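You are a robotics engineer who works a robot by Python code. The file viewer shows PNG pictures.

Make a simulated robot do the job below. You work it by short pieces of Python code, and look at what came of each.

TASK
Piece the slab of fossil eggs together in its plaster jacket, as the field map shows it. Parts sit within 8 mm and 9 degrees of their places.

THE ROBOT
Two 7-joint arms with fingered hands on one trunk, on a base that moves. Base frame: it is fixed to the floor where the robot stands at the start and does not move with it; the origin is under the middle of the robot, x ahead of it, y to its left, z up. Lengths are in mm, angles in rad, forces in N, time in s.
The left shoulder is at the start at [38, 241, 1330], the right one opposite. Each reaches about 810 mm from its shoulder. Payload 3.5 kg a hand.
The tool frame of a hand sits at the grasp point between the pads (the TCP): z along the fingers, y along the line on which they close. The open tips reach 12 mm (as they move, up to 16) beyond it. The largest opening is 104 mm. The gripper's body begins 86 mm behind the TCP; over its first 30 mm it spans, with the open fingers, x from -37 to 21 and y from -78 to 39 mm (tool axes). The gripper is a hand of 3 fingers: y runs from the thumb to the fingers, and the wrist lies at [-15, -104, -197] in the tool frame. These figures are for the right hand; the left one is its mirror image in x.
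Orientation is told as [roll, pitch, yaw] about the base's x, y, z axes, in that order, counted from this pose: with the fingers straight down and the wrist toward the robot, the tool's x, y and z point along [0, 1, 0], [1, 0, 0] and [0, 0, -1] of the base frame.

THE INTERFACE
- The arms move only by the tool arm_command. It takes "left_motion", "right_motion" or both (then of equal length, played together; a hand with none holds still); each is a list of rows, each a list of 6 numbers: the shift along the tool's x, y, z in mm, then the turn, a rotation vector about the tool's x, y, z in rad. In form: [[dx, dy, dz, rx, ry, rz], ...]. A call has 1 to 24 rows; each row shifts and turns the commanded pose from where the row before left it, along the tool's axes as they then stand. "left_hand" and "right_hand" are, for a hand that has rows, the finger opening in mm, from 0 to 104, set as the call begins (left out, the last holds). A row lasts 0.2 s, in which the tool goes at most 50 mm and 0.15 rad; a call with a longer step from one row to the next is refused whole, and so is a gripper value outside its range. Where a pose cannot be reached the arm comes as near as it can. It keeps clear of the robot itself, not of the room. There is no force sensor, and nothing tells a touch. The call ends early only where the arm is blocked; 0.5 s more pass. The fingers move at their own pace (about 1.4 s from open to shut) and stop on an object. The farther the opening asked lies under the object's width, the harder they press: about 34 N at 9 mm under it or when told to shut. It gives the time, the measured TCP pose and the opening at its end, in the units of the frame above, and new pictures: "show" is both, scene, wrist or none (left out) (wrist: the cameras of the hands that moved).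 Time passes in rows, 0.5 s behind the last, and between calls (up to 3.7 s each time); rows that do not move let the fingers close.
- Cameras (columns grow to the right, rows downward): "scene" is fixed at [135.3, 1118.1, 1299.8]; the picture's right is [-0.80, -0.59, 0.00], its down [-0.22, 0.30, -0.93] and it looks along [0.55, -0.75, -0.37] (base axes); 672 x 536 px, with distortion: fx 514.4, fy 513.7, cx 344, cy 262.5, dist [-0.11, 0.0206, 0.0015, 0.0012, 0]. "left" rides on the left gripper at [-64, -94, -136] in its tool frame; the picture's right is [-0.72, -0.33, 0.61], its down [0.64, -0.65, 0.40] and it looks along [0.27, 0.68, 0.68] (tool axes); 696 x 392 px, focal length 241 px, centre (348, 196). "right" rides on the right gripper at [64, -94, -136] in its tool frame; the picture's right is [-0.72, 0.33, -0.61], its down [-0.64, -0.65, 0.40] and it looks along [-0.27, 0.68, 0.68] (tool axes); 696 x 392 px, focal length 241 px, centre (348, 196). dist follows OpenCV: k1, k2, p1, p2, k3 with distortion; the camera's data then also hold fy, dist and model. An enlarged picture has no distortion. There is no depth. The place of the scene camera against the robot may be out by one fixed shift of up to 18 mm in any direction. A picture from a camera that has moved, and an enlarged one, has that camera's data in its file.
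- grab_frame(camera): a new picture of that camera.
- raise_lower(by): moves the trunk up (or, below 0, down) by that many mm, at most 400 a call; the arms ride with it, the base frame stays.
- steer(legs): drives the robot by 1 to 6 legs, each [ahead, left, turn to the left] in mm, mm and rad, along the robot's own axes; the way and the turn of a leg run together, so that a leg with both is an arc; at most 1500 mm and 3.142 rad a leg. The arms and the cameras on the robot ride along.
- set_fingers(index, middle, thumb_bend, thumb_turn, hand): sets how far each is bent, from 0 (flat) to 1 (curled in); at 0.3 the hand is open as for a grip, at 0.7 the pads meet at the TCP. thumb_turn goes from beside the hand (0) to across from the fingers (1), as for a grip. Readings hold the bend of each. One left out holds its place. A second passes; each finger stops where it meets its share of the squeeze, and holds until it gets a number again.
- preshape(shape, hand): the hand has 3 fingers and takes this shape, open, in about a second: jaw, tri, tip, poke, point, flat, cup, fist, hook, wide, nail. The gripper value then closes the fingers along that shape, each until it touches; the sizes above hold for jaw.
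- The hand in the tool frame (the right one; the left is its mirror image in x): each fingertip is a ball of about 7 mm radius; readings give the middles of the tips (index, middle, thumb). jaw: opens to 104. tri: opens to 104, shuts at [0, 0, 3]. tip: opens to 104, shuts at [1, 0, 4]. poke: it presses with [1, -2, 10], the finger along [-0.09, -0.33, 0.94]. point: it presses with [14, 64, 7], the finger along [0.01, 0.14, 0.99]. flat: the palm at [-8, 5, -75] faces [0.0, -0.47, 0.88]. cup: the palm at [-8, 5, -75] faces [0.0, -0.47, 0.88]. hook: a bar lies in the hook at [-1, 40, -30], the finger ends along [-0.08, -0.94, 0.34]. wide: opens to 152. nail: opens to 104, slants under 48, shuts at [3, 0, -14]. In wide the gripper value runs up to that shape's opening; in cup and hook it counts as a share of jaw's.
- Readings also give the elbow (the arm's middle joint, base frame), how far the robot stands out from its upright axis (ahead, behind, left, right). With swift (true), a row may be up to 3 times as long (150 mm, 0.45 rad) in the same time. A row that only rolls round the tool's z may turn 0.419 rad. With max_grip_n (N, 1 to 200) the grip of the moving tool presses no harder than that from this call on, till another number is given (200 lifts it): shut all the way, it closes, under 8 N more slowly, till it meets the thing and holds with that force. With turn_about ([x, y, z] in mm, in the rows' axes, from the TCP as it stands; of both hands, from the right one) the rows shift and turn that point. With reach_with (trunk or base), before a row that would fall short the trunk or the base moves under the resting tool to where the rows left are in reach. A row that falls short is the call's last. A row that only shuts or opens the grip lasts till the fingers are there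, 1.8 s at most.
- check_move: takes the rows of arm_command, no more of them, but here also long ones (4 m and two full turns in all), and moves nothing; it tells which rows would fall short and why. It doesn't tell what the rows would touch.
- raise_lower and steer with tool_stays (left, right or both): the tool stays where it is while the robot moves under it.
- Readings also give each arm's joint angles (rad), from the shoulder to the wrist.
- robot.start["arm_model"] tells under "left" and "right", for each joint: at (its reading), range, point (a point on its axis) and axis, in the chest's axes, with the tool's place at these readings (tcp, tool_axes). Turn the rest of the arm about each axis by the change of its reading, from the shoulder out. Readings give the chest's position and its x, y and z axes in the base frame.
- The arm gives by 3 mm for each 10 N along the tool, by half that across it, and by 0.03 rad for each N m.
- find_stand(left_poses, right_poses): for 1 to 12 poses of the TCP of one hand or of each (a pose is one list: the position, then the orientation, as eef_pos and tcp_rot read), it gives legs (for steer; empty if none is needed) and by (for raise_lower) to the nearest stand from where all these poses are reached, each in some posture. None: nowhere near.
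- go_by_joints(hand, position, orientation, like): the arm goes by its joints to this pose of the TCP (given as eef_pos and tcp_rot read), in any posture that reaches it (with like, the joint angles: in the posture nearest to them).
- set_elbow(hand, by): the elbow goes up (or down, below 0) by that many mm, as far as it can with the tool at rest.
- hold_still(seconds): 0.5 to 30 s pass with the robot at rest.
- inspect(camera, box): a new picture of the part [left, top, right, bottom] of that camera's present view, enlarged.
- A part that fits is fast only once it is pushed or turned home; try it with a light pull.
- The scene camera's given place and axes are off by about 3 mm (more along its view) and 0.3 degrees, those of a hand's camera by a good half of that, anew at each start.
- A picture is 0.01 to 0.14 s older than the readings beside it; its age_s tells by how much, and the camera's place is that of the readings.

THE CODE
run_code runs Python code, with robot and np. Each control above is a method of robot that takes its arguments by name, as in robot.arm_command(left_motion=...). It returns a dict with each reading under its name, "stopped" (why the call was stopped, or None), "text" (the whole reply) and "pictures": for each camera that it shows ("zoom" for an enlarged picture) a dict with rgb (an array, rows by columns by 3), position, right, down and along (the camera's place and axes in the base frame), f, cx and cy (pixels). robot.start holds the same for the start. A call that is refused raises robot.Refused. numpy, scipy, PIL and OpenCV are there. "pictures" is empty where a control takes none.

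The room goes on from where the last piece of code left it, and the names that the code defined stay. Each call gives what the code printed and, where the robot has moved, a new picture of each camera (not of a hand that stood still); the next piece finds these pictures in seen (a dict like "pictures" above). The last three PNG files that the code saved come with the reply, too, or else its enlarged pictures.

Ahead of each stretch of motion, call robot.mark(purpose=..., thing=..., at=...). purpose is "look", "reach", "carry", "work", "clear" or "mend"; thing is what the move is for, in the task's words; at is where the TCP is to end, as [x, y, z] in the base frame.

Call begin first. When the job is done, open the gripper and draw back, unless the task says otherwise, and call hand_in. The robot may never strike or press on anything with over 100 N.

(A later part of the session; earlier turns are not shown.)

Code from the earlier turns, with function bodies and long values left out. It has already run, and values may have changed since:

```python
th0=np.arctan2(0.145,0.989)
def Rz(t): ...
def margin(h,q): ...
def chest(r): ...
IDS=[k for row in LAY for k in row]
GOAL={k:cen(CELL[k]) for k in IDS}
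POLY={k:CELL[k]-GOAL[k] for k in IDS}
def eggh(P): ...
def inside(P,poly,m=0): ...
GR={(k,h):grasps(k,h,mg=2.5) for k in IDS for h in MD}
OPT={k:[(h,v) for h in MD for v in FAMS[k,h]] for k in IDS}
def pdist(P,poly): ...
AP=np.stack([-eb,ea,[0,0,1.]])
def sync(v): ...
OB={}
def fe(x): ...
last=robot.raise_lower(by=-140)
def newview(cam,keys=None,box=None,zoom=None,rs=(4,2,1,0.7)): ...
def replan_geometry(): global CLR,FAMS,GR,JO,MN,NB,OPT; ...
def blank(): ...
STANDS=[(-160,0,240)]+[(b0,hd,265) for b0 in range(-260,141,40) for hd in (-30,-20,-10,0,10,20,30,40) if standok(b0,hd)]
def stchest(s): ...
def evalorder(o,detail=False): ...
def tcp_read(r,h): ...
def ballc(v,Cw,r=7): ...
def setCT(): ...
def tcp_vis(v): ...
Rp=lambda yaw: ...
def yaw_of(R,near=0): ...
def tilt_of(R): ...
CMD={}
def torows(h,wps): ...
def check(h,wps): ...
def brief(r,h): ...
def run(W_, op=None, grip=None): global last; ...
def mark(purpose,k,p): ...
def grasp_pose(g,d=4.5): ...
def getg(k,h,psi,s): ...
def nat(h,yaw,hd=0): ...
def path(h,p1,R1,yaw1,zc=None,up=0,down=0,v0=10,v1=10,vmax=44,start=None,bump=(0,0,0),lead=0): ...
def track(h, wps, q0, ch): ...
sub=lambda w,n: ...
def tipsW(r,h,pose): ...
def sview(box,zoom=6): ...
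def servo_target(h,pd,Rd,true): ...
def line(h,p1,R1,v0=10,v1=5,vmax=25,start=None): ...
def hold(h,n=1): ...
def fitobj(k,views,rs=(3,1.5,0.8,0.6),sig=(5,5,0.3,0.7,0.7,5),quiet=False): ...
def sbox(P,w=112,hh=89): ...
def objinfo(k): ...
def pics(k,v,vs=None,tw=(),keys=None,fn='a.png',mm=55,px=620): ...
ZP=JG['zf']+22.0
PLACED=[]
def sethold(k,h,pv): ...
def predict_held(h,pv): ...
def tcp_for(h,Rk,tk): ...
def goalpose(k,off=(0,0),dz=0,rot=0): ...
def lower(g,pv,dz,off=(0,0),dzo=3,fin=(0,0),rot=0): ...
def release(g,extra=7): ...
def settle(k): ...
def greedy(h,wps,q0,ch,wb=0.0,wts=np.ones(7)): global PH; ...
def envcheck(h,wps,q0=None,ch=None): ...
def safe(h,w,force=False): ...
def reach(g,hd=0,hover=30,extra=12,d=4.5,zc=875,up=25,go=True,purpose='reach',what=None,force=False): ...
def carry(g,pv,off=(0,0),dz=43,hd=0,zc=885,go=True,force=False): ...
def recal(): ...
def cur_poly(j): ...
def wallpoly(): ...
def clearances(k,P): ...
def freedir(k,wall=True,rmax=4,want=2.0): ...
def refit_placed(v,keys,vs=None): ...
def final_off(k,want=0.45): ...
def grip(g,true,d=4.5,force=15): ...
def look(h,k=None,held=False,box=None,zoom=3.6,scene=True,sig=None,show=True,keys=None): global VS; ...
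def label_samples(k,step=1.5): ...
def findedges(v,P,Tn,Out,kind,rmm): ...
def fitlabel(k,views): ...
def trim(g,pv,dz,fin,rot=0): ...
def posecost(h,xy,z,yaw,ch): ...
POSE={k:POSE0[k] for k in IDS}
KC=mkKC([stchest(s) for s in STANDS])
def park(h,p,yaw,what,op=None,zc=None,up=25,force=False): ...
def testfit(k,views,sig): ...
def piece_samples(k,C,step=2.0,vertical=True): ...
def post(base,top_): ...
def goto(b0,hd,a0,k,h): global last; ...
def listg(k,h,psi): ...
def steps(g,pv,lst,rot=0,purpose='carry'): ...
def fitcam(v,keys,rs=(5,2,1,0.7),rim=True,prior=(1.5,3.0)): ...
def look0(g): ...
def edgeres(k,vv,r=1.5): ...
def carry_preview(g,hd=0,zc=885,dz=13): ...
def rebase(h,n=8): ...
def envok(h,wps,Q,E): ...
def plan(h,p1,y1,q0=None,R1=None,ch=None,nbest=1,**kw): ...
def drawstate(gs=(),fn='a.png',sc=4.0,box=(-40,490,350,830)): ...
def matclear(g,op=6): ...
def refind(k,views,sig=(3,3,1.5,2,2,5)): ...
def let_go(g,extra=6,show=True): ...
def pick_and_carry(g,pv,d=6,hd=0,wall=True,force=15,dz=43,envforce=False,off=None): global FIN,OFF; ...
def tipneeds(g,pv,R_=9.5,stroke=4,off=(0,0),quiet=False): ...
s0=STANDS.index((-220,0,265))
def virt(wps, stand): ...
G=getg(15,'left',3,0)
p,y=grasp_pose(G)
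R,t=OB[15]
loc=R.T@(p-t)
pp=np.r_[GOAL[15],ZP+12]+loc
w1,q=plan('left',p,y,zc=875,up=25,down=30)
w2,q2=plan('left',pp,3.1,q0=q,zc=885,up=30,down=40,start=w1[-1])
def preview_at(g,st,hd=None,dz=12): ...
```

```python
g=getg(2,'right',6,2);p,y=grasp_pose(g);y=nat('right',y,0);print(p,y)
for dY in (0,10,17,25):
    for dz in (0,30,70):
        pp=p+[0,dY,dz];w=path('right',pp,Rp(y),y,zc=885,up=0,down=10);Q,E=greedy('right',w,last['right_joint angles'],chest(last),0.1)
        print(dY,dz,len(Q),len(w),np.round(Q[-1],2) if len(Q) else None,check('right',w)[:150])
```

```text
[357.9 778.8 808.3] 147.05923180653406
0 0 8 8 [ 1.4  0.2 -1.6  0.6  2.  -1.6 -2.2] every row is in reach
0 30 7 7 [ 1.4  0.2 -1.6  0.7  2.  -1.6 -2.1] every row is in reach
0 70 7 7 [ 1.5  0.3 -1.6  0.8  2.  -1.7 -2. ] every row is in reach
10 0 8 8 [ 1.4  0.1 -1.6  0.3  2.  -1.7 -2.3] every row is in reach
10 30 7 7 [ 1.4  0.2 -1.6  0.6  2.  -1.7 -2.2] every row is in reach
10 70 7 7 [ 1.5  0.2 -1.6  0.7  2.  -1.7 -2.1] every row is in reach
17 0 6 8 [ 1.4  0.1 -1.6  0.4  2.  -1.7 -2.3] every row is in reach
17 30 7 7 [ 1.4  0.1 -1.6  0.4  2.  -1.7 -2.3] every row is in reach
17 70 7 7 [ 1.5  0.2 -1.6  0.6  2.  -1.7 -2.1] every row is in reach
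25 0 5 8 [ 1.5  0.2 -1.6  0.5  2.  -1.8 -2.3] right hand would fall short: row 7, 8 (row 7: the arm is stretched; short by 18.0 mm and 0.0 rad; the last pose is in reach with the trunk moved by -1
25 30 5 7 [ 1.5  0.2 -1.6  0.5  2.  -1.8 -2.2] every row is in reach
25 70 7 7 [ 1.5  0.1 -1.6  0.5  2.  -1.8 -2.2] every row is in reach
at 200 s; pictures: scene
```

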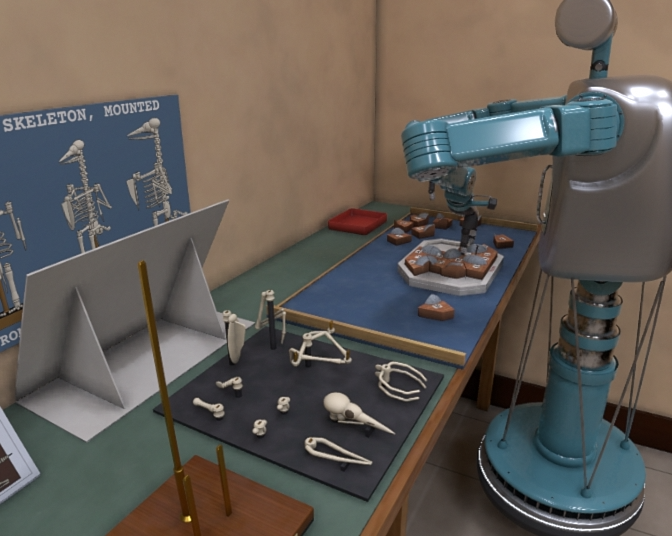

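```python
for st in ((-140,30,265),(-180,30,265),(-180,20,265),(-140,20,265),(-140,40,265),(-100,30,265),(-100,40,265),(-180,40,265)):
    s0=STANDS.index(st);print(st)
    for k in (7,2,9,4,3,14,10):
        print('   ',k,[(h[0],round(vv[0]['psi']),round(float(KC[k][i,s0]),1)) for i,(h,vv) in enumerate(OPT[k]) if KC[k][i,s0]<20])
g=getg(7,'right',-4,-1);p,y=grasp_pose(g);y=nat('right',y,0)
for dY in (0,18,22):
    w=path('right',p+[0,dY,0],Rp(y),y,zc=885,up=0,down=10);Q,E=greedy('right',w,last['right_joint angles'],chest(last),0.1);print(dY,len(Q),len(w),np.round(Q[-1],2).tolist())
```

```text
(-140, 30, 265)
    7 [('r', -178, 0.4)]
    2 [('r', -177, 0.7)]
    9 [('r', 86, 0.1), ('r', 176, 0.2)]
    4 [('r', 89, 0.1)]
    3 [('r', -5, 0.4), ('r', 90, 0.3)]
    14 [('r', -28, 0.7), ('r', 90, 0.2)]
    10 [('l', -35, 0.0), ('l', 21, 0.2), ('r', 21, 2.0), ('r', 131, 0.0)]
(-180, 30, 265)
    7 [('r', -178, 3.0)]
    2 [('r', -177, 0.8)]
    9 [('r', 0, 1.4), ('r', 86, 2.1), ('r', 176, 1.7)]
    4 [('r', 89, 0.2)]
    3 [('r', -5, 0.1), ('r', 90, 0.0)]
    14 [('r', -28, 0.5), ('r', 90, 0.2)]
    10 [('l', -35, 0.0), ('l', 21, 0.0), ('l', 131, 2.7), ('r', 131, 0.0)]
(-180, 20, 265)
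    7 [('r', -86, 4.4), ('r', -4, 1.1), ('r', -178, 4.9)]
    2 [('r', -177, 0.8)]
    9 [('r', 0, 4.9), ('r', 86, 4.8), ('r', 176, 2.9)]
    4 [('r', 0, 2.1), ('r', 89, 0.1)]
    3 [('r', -5, 0.3), ('r', 90, 0.0)]
    14 [('r', -28, 0.7), ('r', 90, 1.7)]
    10 [('l', -35, 0.5), ('l', 21, 0.4), ('r', 131, 0.1)]
(-140, 20, 265)
    7 [('r', -86, 1.9), ('r', -178, 2.6)]
    2 [('r', -177, 0.8)]
    9 [('r', 0, 1.3), ('r', 86, 2.1), ('r', 176, 0.7)]
    4 [('r', 89, 0.6)]
    3 [('r', -5, 0.1), ('r', 90, 0.0)]
    14 [('r', -28, 0.3), ('r', 90, 1.8)]
    10 [('l', -35, 0.3), ('l', 21, 0.3), ('r', 131, 0.0)]
(-140, 40, 265)
    7 [('r', -178, 0.2)]
    2 [('r', 94, 2.6), ('r', -177, 0.9)]
    9 [('r', 86, 0.5), ('r', 176, 0.2)]
    4 [('r', 89, 0.3)]
    3 [('r', -5, 0.9), ('r', 90, 1.0)]
    14 [('r', 90, 0.4)]
    10 [('l', -35, 0.0), ('l', 21, 0.3), ('r', 131, 0.5)]
(-100, 30, 265)
    7 [('r', -178, 0.5)]
    2 [('r', -177, 0.9)]
    9 [('r', 86, 0.1), ('r', 176, 0.3)]
    4 [('r', 89, 0.2)]
    3 [('r', -5, 0.5), ('r', 90, 0.8)]
    14 [('r', -28, 0.8), ('r', 90, 0.4)]
    10 [('l', -35, 0.0), ('l', 21, 0.7), ('r', 131, 0.3)]
(-100, 40, 265)
    7 [('r', -178, 0.4)]
    2 [('r', 94, 2.2), ('r', -177, 0.9)]
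    9 [('r', 86, 0.4), ('r', 176, 0.3)]
    4 [('r', 89, 0.1)]
    3 [('r', -5, 1.1)]
    14 [('r', 90, 0.7)]
    10 [('l', -35, 0.0), ('l', 21, 0.8), ('r', 131, 0.8)]
(-180, 40, 265)
    7 [('r', -178, 0.3)]
    2 [('r', -177, 0.9)]
    9 [('r', 86, 0.5), ('r', 176, 0.1)]
    4 [('r', 89, 0.4)]
    3 [('r', -5, 0.6), ('r', 90, 0.6)]
    14 [('r', 90, 0.0)]
    10 [('l', -35, 0.0), ('l', 21, 0.0), ('r', 21, 1.5), ('r', 131, 0.1)]
0 5 5 [1.43, 0.39, -1.71, 0.82, 1.85, -1.78, -2.65]
18 5 5 [1.42, 0.28, -1.71, 0.58, 1.83, -1.82, -2.77]
22 5 5 [1.42, 0.24, -1.71, 0.5, 1.83, -1.83, -2.81]
at 200 s; pictures: none, as the robot has not moved
```

```python
G=getg(15,'left',3,0);h='left';p,y=grasp_pose(G);y=nat(h,y,0);ph=p+[0,18.5,32]
w,q=plan(h,ph,y,zc=875,up=25,down=10,v1=14)
if safe(h,w):
    mark('reach',15,p);run({h:w},op={h:G['w']+12})
    goto(-220,0,247,15,'left');v,pv=look0(G);pics(15,v,None,tipsW(last,'left',pv),px=600);print(p)
```

```text
plan left: cost 4.4 margin 0.29 bump 0,0 lead 0 rows 10
  env ok n 10/10 elbow X -172..43 zmin 1101 wrist/cam X 90..314 Ymax 646 minmargin 0.29 qend [1.43, -0.12, -1.77, 1.4, 1.85, -0.95, -0.99]
t 202.3 left read [377.3 562.7 840.2] yaw -133.8 tilt [-0.2  0.1] cmd [378.3 562.4 840.3] -134.0 open 58.1 tips [[-5.7, 36.3, 3.3], [11.0, 36.2, 3.3], [-0.5, -37.4, 2.4]] q [1.4, -0.11, -1.73, 1.41, 1.81, -0.98, -0.98] elbow [  38.3  615.8 1091.3] chest z 1189.8 stopped None
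[-18.77067473389176, 0.2237631470038448, -0.004424410771348197]
stopped None at [ 248.4 -220.1    0. ] 0.13890850500430804 stands out [648.0, 240.0, 298.0, 424.0]
t 203.3 left read [377.3 543.  840.7] yaw -134.0 tilt [-0.   0.2] cmd [378.3 542.6 840.8] -134.2 open 58.1 tips [[-5.7, 36.3, 3.3], [11.0, 36.2, 3.3], [-0.5, -37.4, 2.4]] q [1.4, -0.1, -1.73, 1.41, 1.81, -0.98, -0.98] elbow [  37.4  595.5 1092.7] chest z 1191.1 stopped None
t 203.3 right read [460.5 729.9 885.8] yaw 175.9 tilt [0.1 0.1] cmd [460.5 732.  884.3] 175.8 open 61.4 tips [[6.1, 38.2, 4.0], [-11.2, 37.3, 3.6], [0.3, -39.4, 3.4]] q [1.54, 0.49, -1.64, 1.07, 1.91, -1.89, -2.46] elbow [ 580.7  593.  1141.8] chest z 1191.1 stopped None
left corr [-2.   0.4  0.3  1.   0.5  0.1] 252 0.037
  tcp [377.86, 545.41, 840.88] yaw -134.01 tilt [-0.   0.2] vis-read [0.6 2.4 0.2] vis-cmd [-0.4  2.8  0. ]
  fit 15: d [0.07, -0.03, -0.06, 0.01, 0.0, 0.05] sd [0.08, 0.05, 0.09, 0.09, 0.09, 0.15] n [(204, 239)] med 0.04
   label 15 [-0.04, -0.52] 44 0.03
[378.3 543.9 808.3]
at 203 s; pictures: scene, right, left, a.png
```

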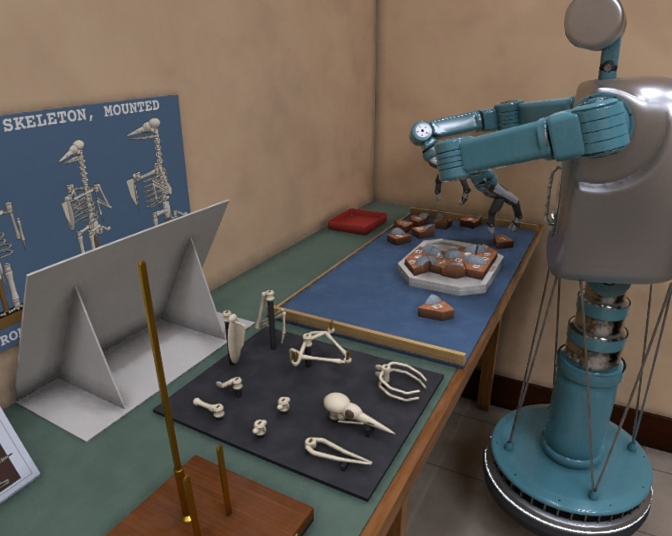

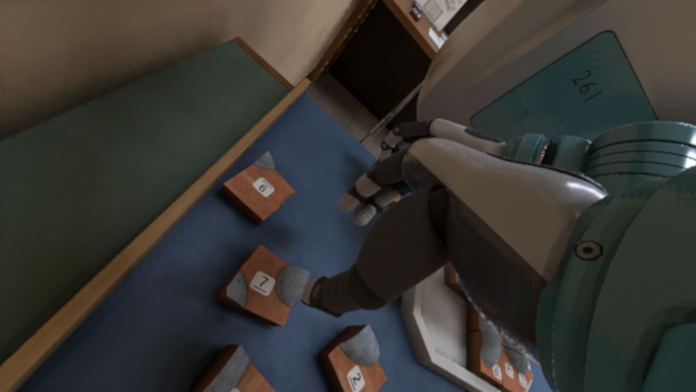

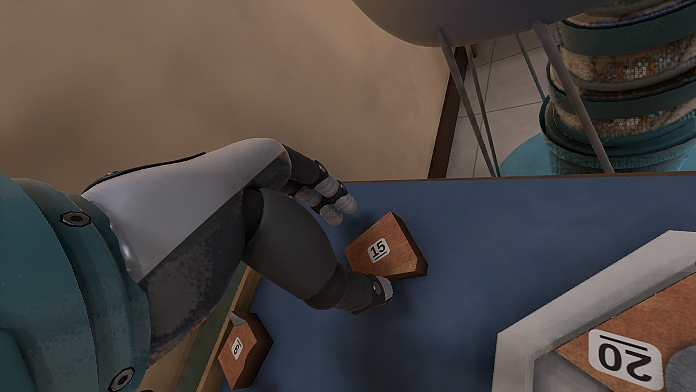

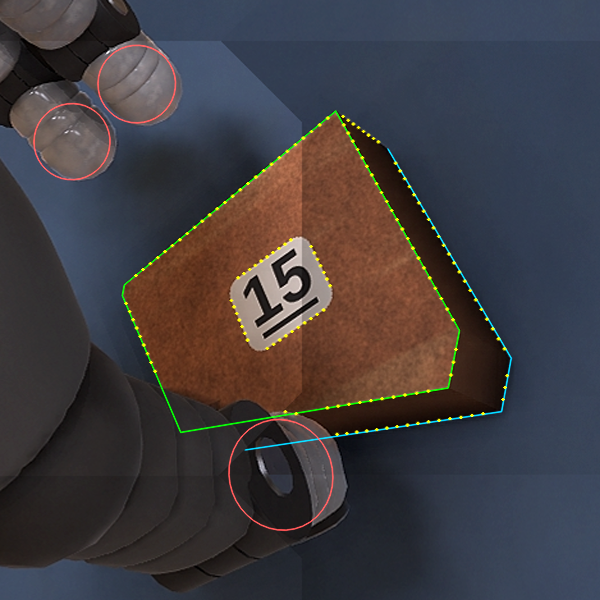

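```python
v,pv=pick_and_carry(G,pv,d=4.8,off=(3.2,1.2))
```

```text
t 204.4 left read [378.  542.  806.6] yaw -134.0 tilt [-0.   0.1] cmd [378.8 541.1 807.9] -134.2 open 58.1 tips [[-5.7, 36.3, 3.3], [11.0, 36.2, 3.3], [-0.5, -37.4, 2.4]] q [1.25, -0.11, -1.66, 1.34, 1.67, -1.04, -1.02] elbow [  39.2  583.6 1055. ] chest z 1190.6 stopped None
t 206.7 left read [378.6 542.2 806.4] yaw -134.0 tilt [-0.   0.1] cmd [378.8 541.1 807.9] -134.2 open 38.8 tips [[-6.2, 25.5, 4.0], [10.8, 26.3, 4.5], [-0.1, -27.9, 2.6]] q [1.25, -0.11, -1.66, 1.34, 1.67, -1.04, -1.02] elbow [  39.2  583.6 1055. ] chest z 1190.6 stopped None
left corr [-2.1  0.8  1.1 -0.2  2.2 -1.1] 76 0.05
  tcp [378.55, 543.6, 807.97] yaw -134.07 tilt [-0.   0.1] vis-read [-0.   1.4  1.6] vis-cmd [-0.2  2.5  0. ]
  fit 15: d [-1.24, -0.11, -0.07, -0.03, -0.11, 4.36] sd [0.1, 0.05, 0.1, 0.2, 0.16, 0.17] n [(173, 239), (173, 239)] med 0.06
   15: pos [377.83, 543.05, 808.71] rot -132.62 tilt [-0.11, 0.01]
   tips under top [-4.8 -5.3 -3.3]  to goal [128.61, -60.55, -14.27]
  final offset [0.6 0.4] {20: 2.52, 1: 0.26, 'wall': 0.29}
  tip needs [0 0] [{}, {}, {20: 12.8}]
  clr at OFF {20: 4.21, 1: 2.91, 'wall': -2.31}
 plan left: cost 7.2 margin 0.03 bump 30,0 lead 0.7 rows 21
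  env ok n 21/21 elbow X -33..42 zmin 1010 wrist/cam X 234..334 Ymax 625 minmargin 0.03 qend [1.08, 0.14, -1.55, 2.11, 0.32, -1.95, 1.65]
t 211.3 left read [251.5 603.6 864.5] yaw -1.0 tilt [-0.1 -0.2] cmd [251.7 603.2 865.2] -1.4 open 38.9 tips [[-6.2, 25.5, 4.0], [11.2, 24.8, 3.7], [-0.1, -27.9, 2.6]] q [1.07, 0.14, -1.54, 2.11, 0.31, -1.95, 1.65] elbow [ -35.   561.5 1010. ] chest z 1190.6 stopped None
left corr [ 1.4  1.5  1.3 -1.6  1.   0.5] 807 0.067
  tcp [251.05, 605.3, 865.61] yaw -1.12 tilt [ 0.  -0.1] vis-read [-0.5  1.7  1.1] vis-cmd [-0.7  2.1  0.4]
  fit 15: d [0.15, -0.15, -0.35, 0.09, 0.04, 0.19] sd [0.1, 0.17, 0.2, 0.29, 0.29, 0.27] n [(124, 239), (77, 197)] med 0.07
   15: pos [252.09, 605.01, 866.0] rot 0.52 tilt [-0.05, -0.13]
   tips under top [-4.4 -4.2 -2.9]  to goal [2.86, 1.42, 43.02]
at 211 s; pictures: scene, left, a.png
```

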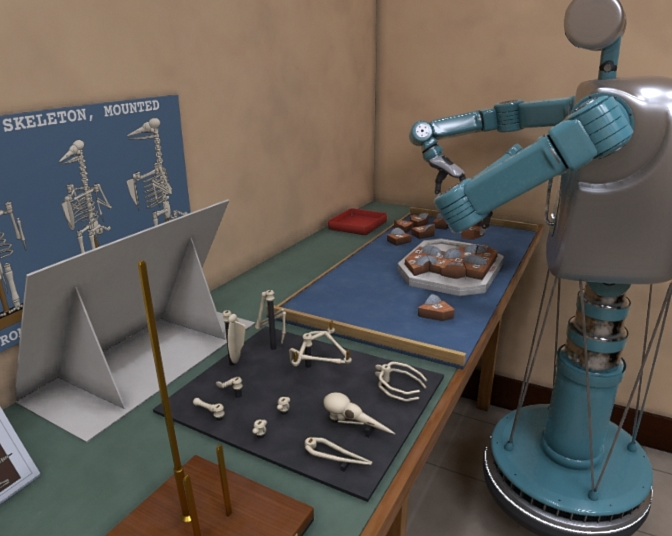

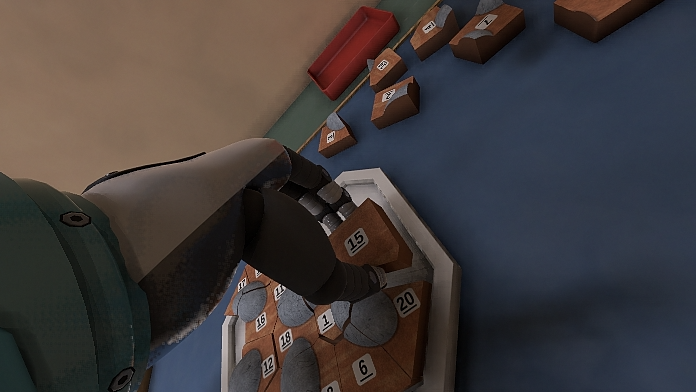

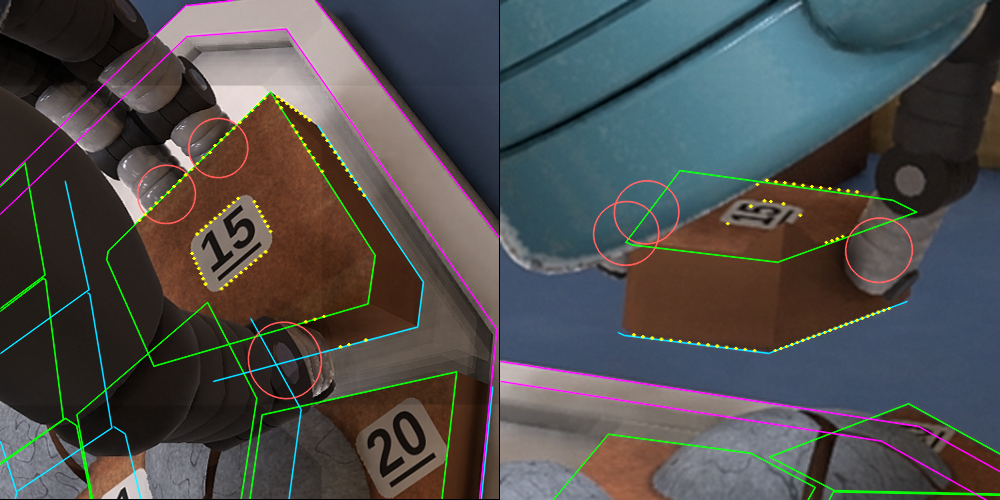

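```python
refit_placed(v,[1,20],VS);blank();tipneeds(G,pv,off=(0.4,0))
p,R=servo_target('left',*tcp_for('left',*goalpose(15,(0.4,0),12.5)),pv);print(check('left',line('left',p,R)))
steps(G,pv,[((3.0,1.0),15),((0.4,-0.1),12.7)])
v,pv=look('left',15,held=True,keys=PLACED+[15],sig=(1,1,0.5,1.5,1.5,4));sethold(15,'left',pv);refit_placed(v,[1,20],VS)
print({j:round(float(x),2) for j,x in clearances(15,cur_poly(15)).items()});tipneeds(G,pv,off=OB[15][1][:2]-GOAL[15])
```

```text
1: off nominal [0.84, 2.77] rot -0.54 moved [0.22, 0.04, -0.03] sd [0.12, 0.09, 0.3] n 96 med 0.03
   20: off nominal [0.05, -1.19] rot -0.16 moved [0.33, 0.08, -0.17] sd [0.1, 0.12, 0.38] n 75 med 0.10
  tip needs [0.4 0. ] [{}, {}, {20: 12.4}]
every row is in reach
t 212.7 left read [251.1 601.5 835.8] yaw -1.8 tilt [ 0.1 -0.1] cmd [249.2 601.7 834.9] -2.0 open 38.9 tips [[-6.2, 25.5, 4.0], [11.2, 24.8, 3.7], [-0.1, -27.9, 2.6]] q [1.05, 0.16, -1.61, 2.06, 0.27, -1.86, 1.67] elbow [-41.3 557.8 997.1] chest z 1190.7 stopped None
left corr [ 0.8  0.5  0.2 -1.3  1.1  0.8] 611 0.053
  tcp [249.9, 604.4, 836.03] yaw -1.68 tilt [0.1 0. ] vis-read [-1.2  2.9  0.2] vis-cmd [0.7 2.7 1.1]
  fit 15: d [0.34, -0.29, 0.47, -0.26, 0.26, 0.48] sd [0.07, 0.11, 0.12, 0.23, 0.24, 0.2] n [(155, 233), (84, 146)] med 0.03
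   15: pos [251.28, 603.81, 836.89] rot 0.44 tilt [0.29, 0.19]
   tips under top [-4.8 -4.6 -3.5]  to goal [2.05, 0.22, 13.9]
   1: off nominal [0.76, 2.79] rot -0.51 moved [-0.09, 0.02, 0.03] sd [0.12, 0.09, 0.3] n 100 med 0.03
   20: off nominal [-0.19, -1.18] rot -0.57 moved [-0.24, 0.01, -0.4] sd [0.15, 0.17, 0.6] n 54 med 0.06
{20: 2.39, 1: 1.38, 'wall': -1.35}
  tip needs [2.1 0.2] [{}, {}, {20: 13.0}]
at 213 s; pictures: scene, left, a.png
```

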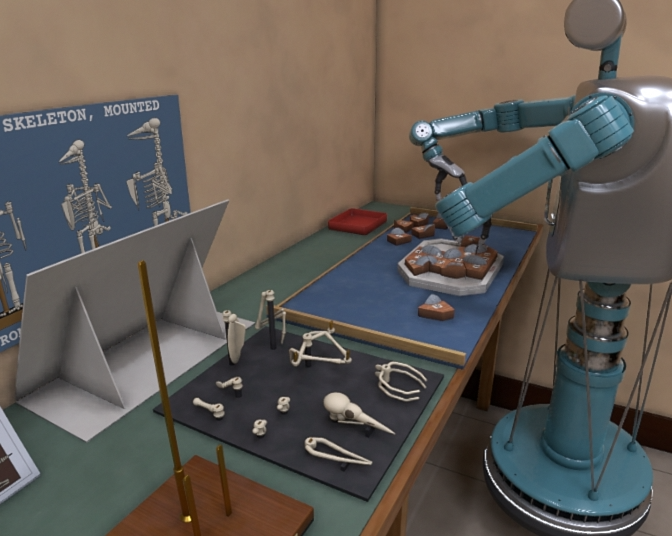

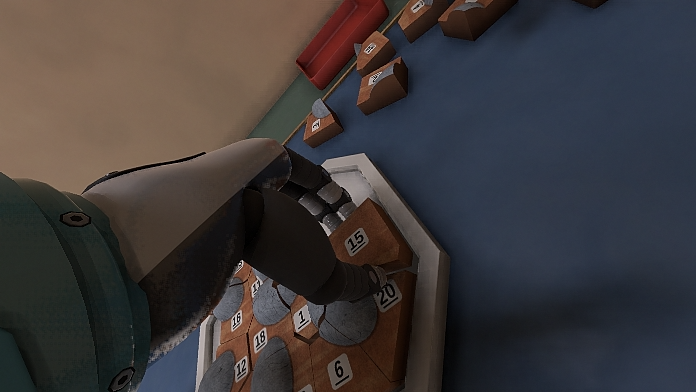

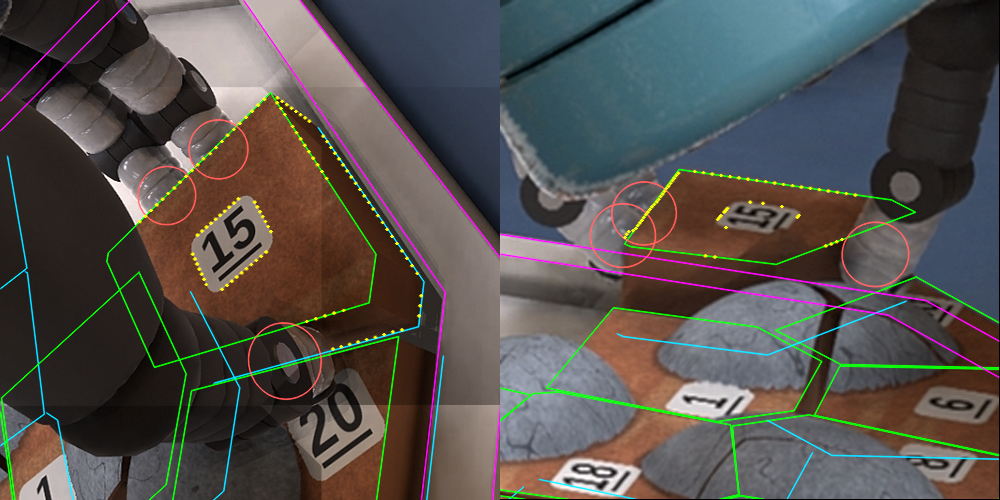

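```python
steps(G,pv,[((0.2,-0.1),12.9)])
v,pv=look('left',15,held=True,keys=PLACED+[15],sig=(1,1,0.5,1.5,1.5,4),show=False);sethold(15,'left',pv);refit_placed(v,[1],VS)
c=clearances(15,cur_poly(15));print({j:round(float(x),2) for j,x in c.items()})
if c['wall']>-0.3: ok,v,pv=let_go(G,3);print(ok);refit_placed(v,[1,20],VS)
```

```text
t 213.1 left read [249.8 602.5 835.8] yaw -2.2 tilt [-0.  -0.6] cmd [247.4 601.4 833.9] -2.4 open 38.8 tips [[-6.2, 25.5, 4.0], [11.7, 26.8, 4.0], [-0.5, -27.8, 2.8]] q [1.05, 0.18, -1.61, 2.08, 0.26, -1.85, 1.67] elbow [ -44.3  553.9 1002.2] chest z 1190.8 stopped None
left corr [ 2.3  0.7 -0.5 -1.3  4.5  3.1] 617 0.054
  tcp [249.12, 603.69, 835.72] yaw -1.99 tilt [ 0.  -0.4] vis-read [-0.7  1.2 -0.1] vis-cmd [1.7 2.3 1.8]
  fit 15: d [0.14, 0.2, 0.21, -0.35, 0.12, 0.37] sd [0.07, 0.11, 0.12, 0.23, 0.23, 0.2] n [(147, 229), (88, 146)] med 0.02
   15: pos [250.62, 603.29, 836.8] rot 0.50 tilt [-0.02, 0.5]
   tips under top [-4.8 -4.9 -4.1]  to goal [1.4, -0.3, 13.82]
   1: off nominal [0.74, 2.79] rot -0.54 moved [-0.02, 0.0, -0.02] sd [0.12, 0.09, 0.3] n 101 med 0.03
{20: 1.65, 1: 0.68, 'wall': -0.71}
at 213 s; pictures: scene
```

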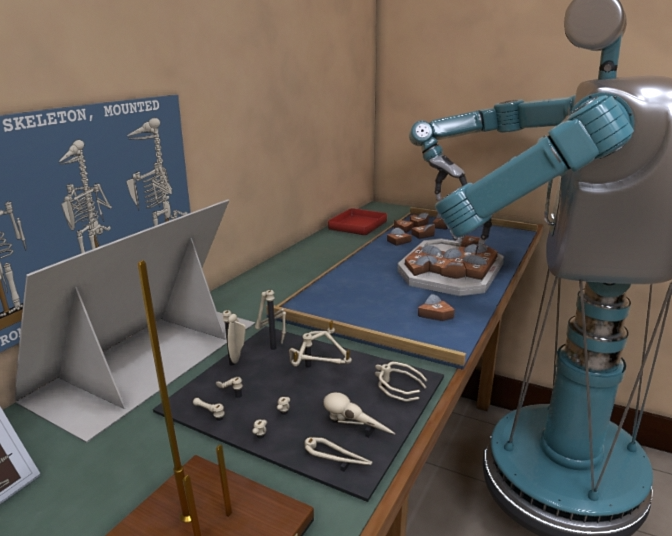

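```python
h='left';p=CMD[h][0]+[0.2,0,2.3];mark('carry',15,p);run({h:line(h,p,CMD[h][1],v0=4,v1=4,vmax=8)})
v,pv=look('left',15,held=True,keys=PLACED+[15],sig=(1,1,0.5,1.5,1.5,4));sethold(15,'left',pv);refit_placed(v,[1,20],VS)
c=clearances(15,cur_poly(15));print({j:round(float(x),2) for j,x in c.items()})
```

```text
t 213.7 left read [247.1 602.2 836.6] yaw -2.1 tilt [ 0.1 -0.5] cmd [247.6 601.4 836.2] -2.4 open 38.8 tips [[-6.2, 25.5, 4.0], [11.7, 26.8, 4.0], [-0.3, -28.1, 3.0]] q [1.05, 0.18, -1.61, 2.08, 0.27, -1.85, 1.67] elbow [ -45.7  553.2 1000.5] chest z 1190.6 stopped None
left corr [ 2.2  0.1 -0.5 -2.4  0.6  0.3] 632 0.057
  tcp [247.52, 603.7, 835.7] yaw -2.15 tilt [ 0.  -0.5] vis-read [ 0.5  1.5 -0.9] vis-cmd [-0.1  2.3 -0.5]
  fit 15: d [-0.09, -0.08, 0.07, -0.16, -0.04, -0.22] sd [0.07, 0.11, 0.12, 0.23, 0.24, 0.21] n [(143, 220), (84, 146)] med 0.02
   15: pos [248.94, 603.22, 836.86] rot 0.12 tilt [-0.11, 0.69]
   tips under top [-4.8 -4.9 -4.5]  to goal [-0.29, -0.37, 13.87]
   1: off nominal [0.44, 2.8] rot -0.10 moved [-0.3, 0.01, 0.43] sd [0.13, 0.09, 0.31] n 97 med 0.03
   20: off nominal [-0.4, -1.16] rot -0.45 moved [-0.2, 0.02, 0.12] sd [0.15, 0.17, 0.63] n 51 med 0.07
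{20: 1.21, 1: -0.42, 'wall': 0.83}
at 214 s; pictures: scene, a.png
```

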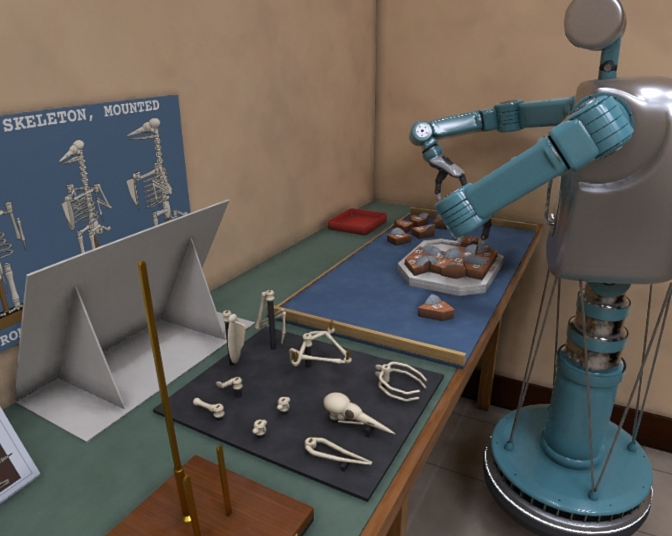

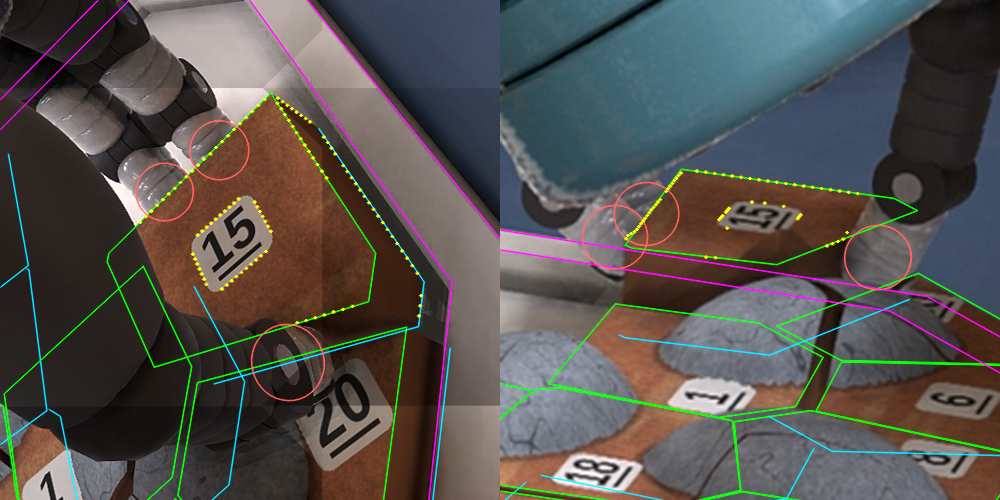

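```python
ok,v,pv=let_go(G,2);print(ok);refit_placed(v,[1,20],VS)
```

```text
t 214.9 left read [247.1 602.3 836.7] yaw -2.3 tilt [-0.1 -0.4] cmd [247.6 601.4 836.2] -2.4 open 47.3 tips [[-5.7, 29.9, 4.2], [12.6, 30.8, 3.6], [-0.2, -32.6, 2.6]] q [1.05, 0.18, -1.61, 2.08, 0.26, -1.85, 1.67] elbow [ -45.7  553.2 1000.5] chest z 1190.7 stopped None
left corr [-0.2  1.2  0.2 -1.   0.9  0.6] 636 0.06
  tcp [247.33, 603.82, 836.01] yaw -2.18 tilt [-0.1 -0.4] vis-read [ 0.2  1.5 -0.7] vis-cmd [-0.3  2.5 -0.2]
  fit 15: d [-0.22, 0.28, -0.09, -0.27, 0.17, -0.48] sd [0.06, 0.11, 0.15, 0.24, 0.23, 0.16] n [(163, 193), (72, 99)] med 0.03
   15: pos [248.72, 603.5, 822.89] rot -0.36 tilt [0.17, 0.27]
   tips under top [ 9.2  9.6 10.3]  to goal [-0.51, -0.09, -0.09]
  refind 15: pos [248.72, 603.49, 822.9] rot -0.36 tilt [0.18, 0.28] to goal [-0.5, -0.1, -0.08] n 236 sd [0.06, 0.11, 0.15, 0.24, 0.23, 0.16] med 0.029
   15: off nominal [-0.5, -0.17] rot -0.37 moved [0.01, -0.07, -0.01] sd [0.05, 0.06, 0.16] n 238 med 0.05
True
   1: off nominal [0.14, 2.84] rot 0.29 moved [-0.3, 0.04, 0.4] sd [0.13, 0.1, 0.32] n 88 med 0.03
   20: off nominal [-0.21, -1.23] rot -0.29 moved [0.19, -0.07, 0.16] sd [0.11, 0.15, 0.44] n 57 med 0.05
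at 215 s; pictures: scene, left, a.png
```

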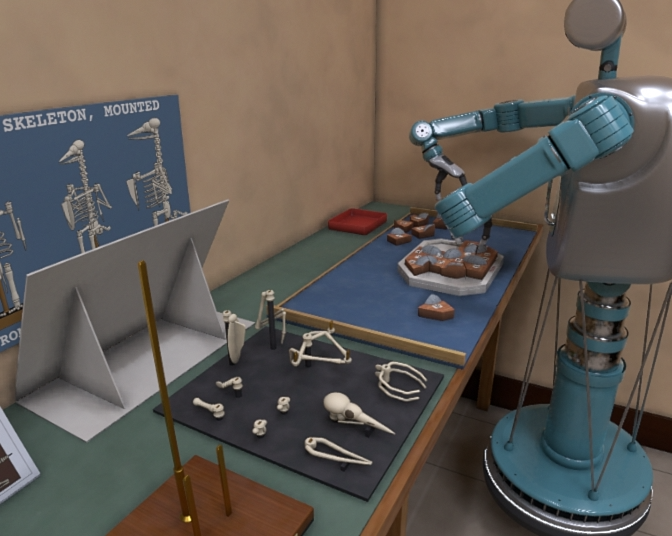

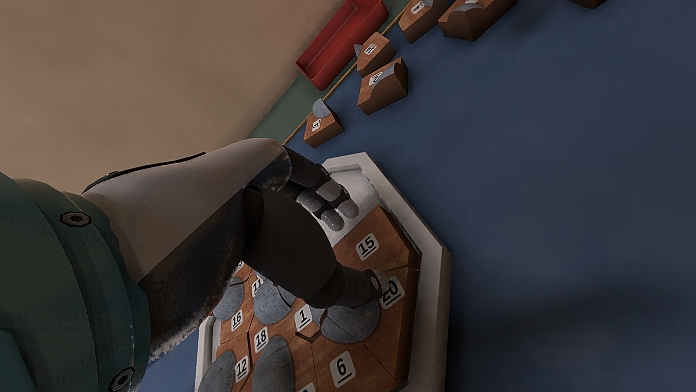

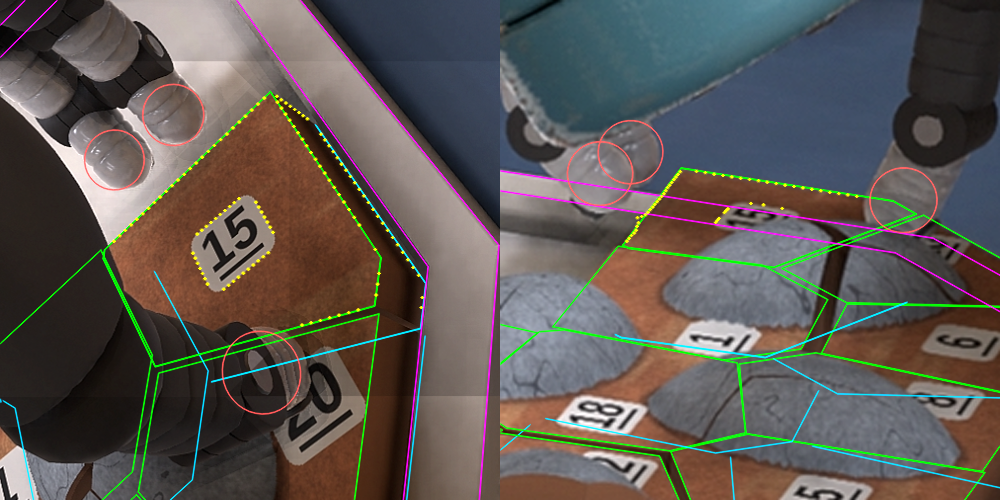

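```python
for h,psi in (('left',21),('left',-35),('right',131)):
    listg(10,h,psi)
for psi,s in ((21,-3),(-35,0)):
    try: carry_preview(getg(10,'left',psi,s),dz=1)
    except Exception as e: print('fail',e)
listg(7,'right',-178)
```

```text
piece 10 psi 21 skew -21 w 55.7 s_com -0.7
   s -6 mg 3.4 H {12: 19} dist {12: 4.2, 5: 9.0} M {}
   s -4 mg 5.4 H {} dist {12: 6.0, 5: 10.4} M {}
   s -2 mg 7.4 H {} dist {12: 7.9, 5: 12.1} M {}
   s 0 mg 9.4 H {} dist {12: 9.7} M {}
   s 2 mg 11.4 H {} dist {12: 11.5} M {}
   s 4 mg 13.4 H {} dist {} M {}
   s 6 mg 11.3 H {} dist {} M {}
   s 8 mg 9.2 H {} dist {} M {}
   s 10 mg 7.1 H {} dist {} M {}
   s 12 mg 4.9 H {} dist {} M {}
  piece 10 psi -35 skew -13 w 50.8 s_com 0.7
   s -4 mg 3.9 H {12: 22, 5: 4} dist {12: 0.0, 5: 7.6} M {}
   s -2 mg 3.7 H {12: 22} dist {12: 0.0, 5: 9.3} M {}
  piece 10 psi 131 skew 13 w 49.1 s_com -0.9
   s -14 mg 6.4 H {12: 22} dist {12: 0.0} M {}
   s -12 mg 8.4 H {12: 22} dist {12: 0.0} M {}
   s -10 mg 10.5 H {12: 22} dist {12: 0.0} M {}
   s -8 mg 12.5 H {12: 21} dist {12: 0.0} M {}
   s -6 mg 12.0 H {12: 20} dist {12: 0.0} M {}
   s -4 mg 10.0 H {12: 20} dist {12: 0.0, 5: 12.8} M {}
   s -2 mg 7.9 H {12: 19} dist {12: 0.0, 5: 11.1} M {}
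   s 0 mg 5.9 H {12: 18} dist {12: 0.0, 5: 9.3} M {}
   s 2 mg 3.8 H {12: 16, 5: 4} dist {12: 0.0, 5: 7.5} M {}
 plan left: cost 10.1 margin 0.05 bump 130,0 lead 0 rows 15
  env ok n 15/15 elbow X -324..-41 zmin 1005 wrist/cam X -168..308 Ymax 609 minmargin 0.05 qend [1.01, 1.64, -1.73, 2.33, 0.18, -0.53, 1.18]
 plan left: cost 999.4 margin -1.00 bump 130,0 lead 0 rows 13
  env RISK n 8/13 elbow X -324..-267 zmin 1111 wrist/cam X -168..143 Ymax 592 minmargin 0.05 qend [1.26, 1.04, -1.56, 2.46, 0.49, -1.56, 1.66]
pick [-123.8  569.9  808.3] -16.8 place [ 48.4 550.9 823.5] 20.8 10 left hand would fall short: row 19, 20, 21, 22, 23 (row 19: joint 4 at its end (1 is at the shoulder); short by 23.0 mm and 0.035 rad; the last pose is in reach with the trunk moved by 50.0 mm; with reach_with the robot looks for a place from which the rows are in reach)
 plan left: cost 10.4 margin 0.08 bump 60,0 lead 0.7 rows 16
  env ok n 16/16 elbow X -324..-41 zmin 1005 wrist/cam X -228..308 Ymax 594 minmargin 0.08 qend [1.66, 1.54, -2.18, 1.99, 2.04, -0.6, -1.29]
 plan left: cost 999.3 margin -1.00 bump 130,0 lead 0 rows 13
  env RISK n 9/13 elbow X -324..-296 zmin 1171 wrist/cam X -228..44 Ymax 647 minmargin 0.06 qend [1.73, 1.27, -2.08, 2.45, 0.72, -0.74, 0.79]
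pick [-123.6  573.5  808.3] -73.0 place [ 46.3 554.  823.5] -35.4 10 left hand would fall short: row 20, 21, 22, 23 (row 20: joint 4 at its end (1 is at the shoulder); short by 24.0 mm and 0.035 rad; the last pose is in reach with the trunk moved by 50.0 mm; with reach_with the robot looks for a place from which the rows are in reach)
  piece 7 psi -178 skew -6 w 48.5 s_com 0.5
   s -12 mg 4.3 H {18: 18, 1: 19} dist {18: 5.0, 19: 10.6, 1: 0.0} M {4: np.float64(3.3)}
   s -10 mg 6.3 H {18: 16, 1: 18} dist {18: 7.0, 19: 12.6, 1: 0.0} M {4: np.float64(2.8)}
   s -8 mg 8.3 H {1: 18} dist {18: 9.0, 1: 0.0} M {4: np.float64(2.7)}
   s -6 mg 10.3 H {1: 17} dist {18: 11.0, 1: 0.0} M {4: np.float64(3.0)}
   s -4 mg 12.3 H {1: 16} dist {18: 13.0, 1: 0.0} M {4: np.float64(3.7)}
   s -2 mg 14.3 H {1: 15} dist {1: 0.0} M {}
   s 0 mg 16.3 H {1: 14} dist {1: 0.0} M {}
   s 2 mg 18.3 H {1: 13} dist {1: 0.0} M {}
   s 4 mg 17.2 H {1: 11} dist {1: 0.0} M {4: np.float64(3.6)}
   s 6 mg 15.2 H {1: 10} dist {1: 0.0} M {4: np.float64(3.0)}
   s 8 mg 13.2 H {1: 10} dist {1: 0.0} M {4: np.float64(2.7)}
   s 10 mg 11.2 H {1: 9} dist {1: 0.0, 15: 11.7} M {4: np.float64(2.8)}
   s 12 mg 9.2 H {1: 8} dist {1: 0.0, 15: 9.7} M {4: np.float64(3.3)}
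   s 14 mg 7.2 H {1: 9} dist {1: 0.0, 15: 7.7} M {}
at 215 s; pictures: scene
```

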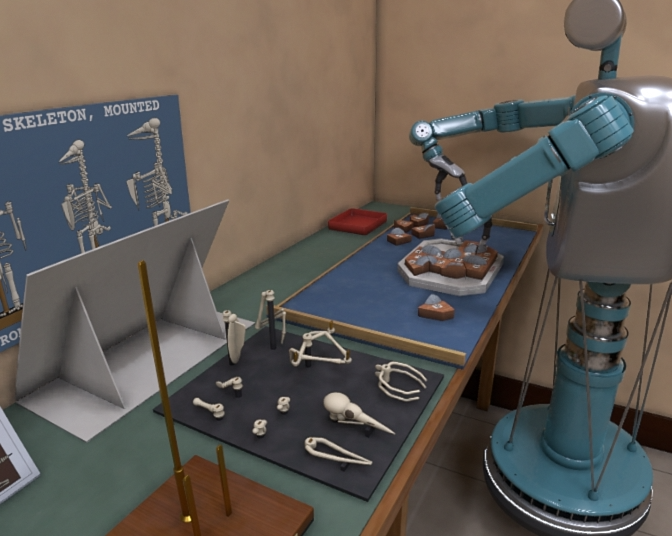

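```python
G=getg(7,'right',-4,-1);p,y=grasp_pose(G);y=nat('right',y,0)
wl,q=plan('left',np.array([20.,660,900]),-42,zc=890,up=25,down=5,v1=16)
wr,q=plan('right',p+[0,0,30],y,zc=875,up=0,down=10,v1=14)
if safe('left',wl) and safe('right',wr):
    mark('reach',7,p);run({'left':wl,'right':wr},op={'right':G['w']+9})
    v,pv=look0(G);pics(7,v,None,tipsW(last,'right',pv),px=600,keys=[7,4,9])
    vl,pl=look('left',None);refit_placed(vl,[1,15,20,6,8,18,11,19,12,5]);blank()
```

```text
plan left: cost 5.6 margin 0.08 bump 30,0 lead 0.7 rows 10
 plan right: cost 1.6 margin 0.11 bump 0,0 lead 0 rows 4
  env ok n 10/10 elbow X -293..-40 zmin 1005 wrist/cam X -61..308 Ymax 593 minmargin 0.08 qend [1.31, 1.21, -1.48, 2.29, 0.99, -0.86, 0.48]
  env ok n 4/4 elbow X 534..569 zmin 1116 wrist/cam X 456..541 Ymax 860 minmargin 0.11 qend [1.48, 0.34, -1.69, 0.71, 1.85, -1.86, -2.69]
t 218.0 left read [ 20.9 660.5 899.6] yaw -41.5 tilt [-0.5  0.1] cmd [ 20. 660. 900.] -42.0 open 48.0 tips [[-6.2, 31.2, 4.2], [11.4, 30.9, 3.9], [-0.7, -32.3, 3.2]] q [1.26, 1.21, -1.43, 2.3, 0.98, -0.87, 0.48] elbow [-292.6  440.5 1134.7] chest z 1191.1 stopped None
t 218.0 right read [468.8 752.2 839.6] yaw 176.0 tilt [-0.1  0.1] cmd [470.6 754.8 838.3] 176.1 open 57.9 tips [[6.0, 34.7, 4.3], [-11.6, 35.3, 4.0], [0.0, -37.6, 3.2]] q [1.47, 0.35, -1.66, 0.74, 1.83, -1.87, -2.67] elbow [ 535.9  598.3 1114.8] chest z 1191.1 stopped None
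right corr [-0.3  3.3 -1.2  0.9  0.2 -0.9] 250 0.077
  tcp [469.35, 753.55, 838.79] yaw 175.98 tilt [-0.   0.2] vis-read [ 0.6  1.4 -0.8] vis-cmd [-1.3 -1.2  0.5]
  fit 7: d [0.01, -0.06, -0.0, -0.01, 0.03, -0.17] sd [0.08, 0.09, 0.1, 0.1, 0.1, 0.3] n [(121, 184)] med 0.08
   label 7 [-4.18, -1.22] 42 0.07
left corr [-0.4  0.2 -0.6  0.2  0.7  1.3] 1471 0.069
  tcp [19.92, 662.11, 900.02] yaw -41.55 tilt [-0.5  0.2] vis-read [-1.   1.7  0.4] vis-cmd [-0.1  2.1  0. ]
   1: off nominal [-0.12, 2.88] rot 0.41 moved [-0.26, 0.03, 0.11] sd [0.13, 0.05, 0.16] n 72 med 0.03
   15: off nominal [-0.57, -0.23] rot -0.38 moved [-0.07, -0.06, -0.01] sd [0.11, 0.04, 0.18] n 130 med 0.05
   20: off nominal [-0.62, -1.34] rot -0.02 moved [-0.42, -0.11, 0.27] sd [0.11, 0.07, 0.18] n 86 med 0.03
   6: off nominal [-0.45, -0.9] rot -0.01 moved [-0.09, -0.0, -0.03] sd [0.12, 0.03, 0.13] n 94 med 0.05
   8: off nominal [-0.08, -0.0] rot -0.00 moved [-0.15, -0.02, 0.05] sd [0.12, 0.04, 0.17] n 76 med 0.03
   18: off nominal [0.36, -0.33] rot 0.55 moved [-0.23, 0.05, -0.07] sd [0.07, 0.11, 0.38] n 65 med 0.02
   11: off nominal [-0.59, -0.71] rot 0.02 moved [-0.13, -0.06, -0.04] sd [0.1, 0.17, 0.49] n 45 med 0.03
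   19: off nominal [0.76, -0.57] rot -0.85 moved [-0.22, -0.12, -0.29] sd [0.11, 0.1, 0.29] n 97 med 0.10
   12: off nominal [-2.23, 0.17] rot 0.13 moved [-0.05, -0.09, -0.08] sd [0.06, 0.05, 0.18] n 137 med 0.04
   5: off nominal [0.52, -0.38] rot -0.57 moved [-0.15, -0.11, 0.03] sd [0.05, 0.03, 0.12] n 161 med 0.03
at 218 s; pictures: scene, right, left, a.png
```

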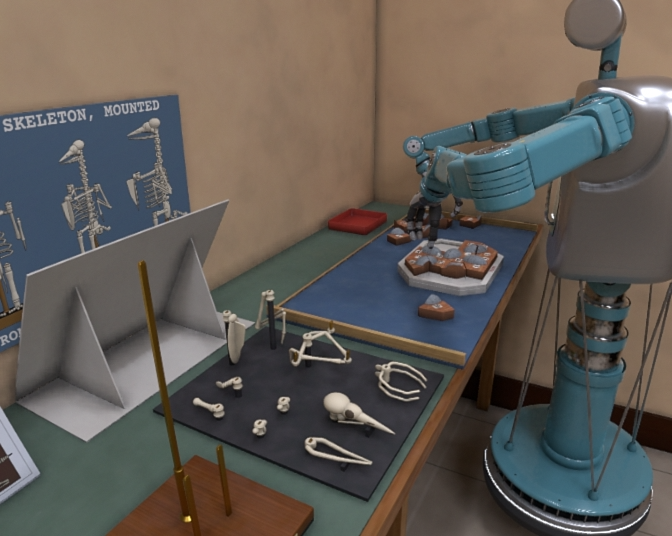

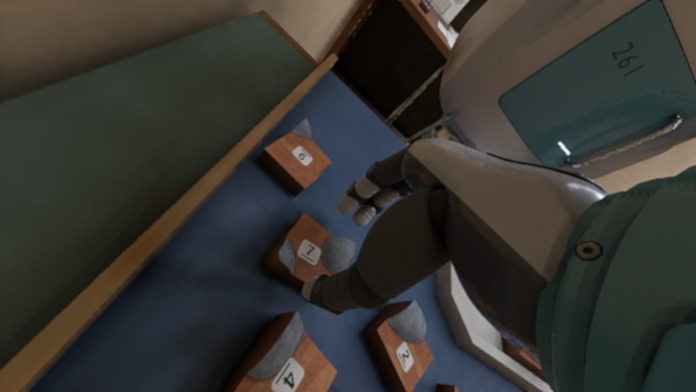

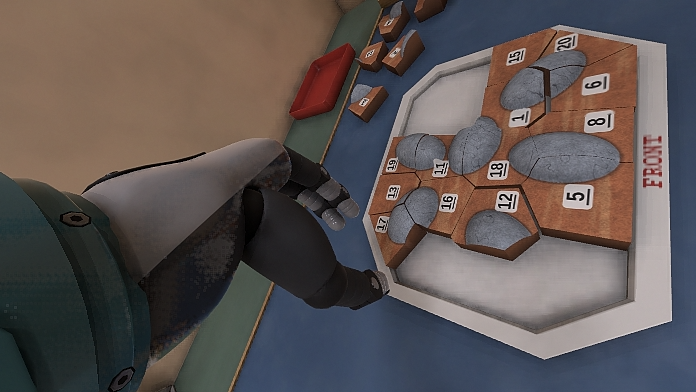

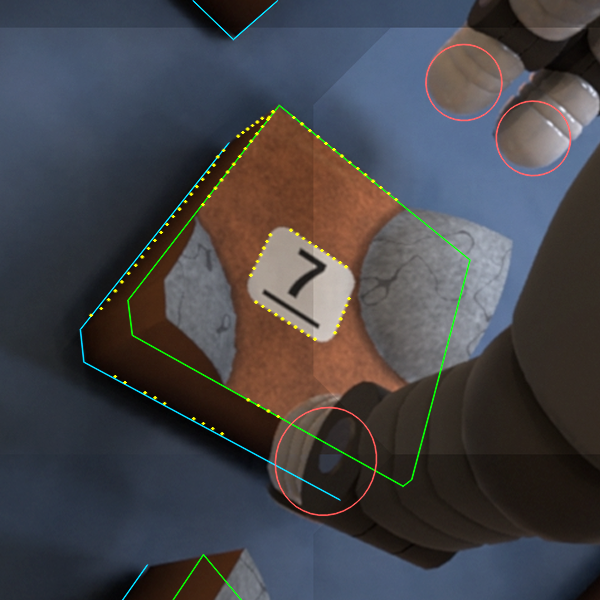

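```python
def matgap(g,d=4.5):
    h=g['h'];p,y=grasp_pose(g,d);R=Rp(y);tw=tipsW(last,h,(p,R));out=[]
    for t,sg in zip(tw,(1,1,-1)):
        o={}
        for j in IDS:
            if j==g['k'] or j in PLACED: continue
            dd=pdist(t[None,:2],cur_poly(j)).min()
            if dd<25:
                Rj,tj=OB[j];gx,gy=np.meshgrid(np.arange(-25,25.1,1.),np.arange(-25,25.1,1.));P=t[:2]+np.c_[gx.ravel(),gy.ravel()];L=(P-tj[:2])@Rj[:2,:2];m=inside(L,POLY[j]);hh=eggh(L[m]+GOAL[j]);r=np.linalg.norm(P[m]-t[:2],axis=1)
                o[j]=(round(float(dd),1),[(z,round(float(r[hh>=z].min()),1)) for z in (4,8,12) if (hh>=z).any()])
        o['rail']=round(float(min(560.5-t[0],t[0]+280.5)),1);out.append(o)
    print(out)
matgap(G)
```

```text
[{'rail': 86.4}, {'rail': 104.0}, {4: (10.0, [(4, 11.0), (8, 11.0), (12, 11.0)]), 'rail': 87.2}]
at 218 s; pictures: none, as the robot has not moved
```

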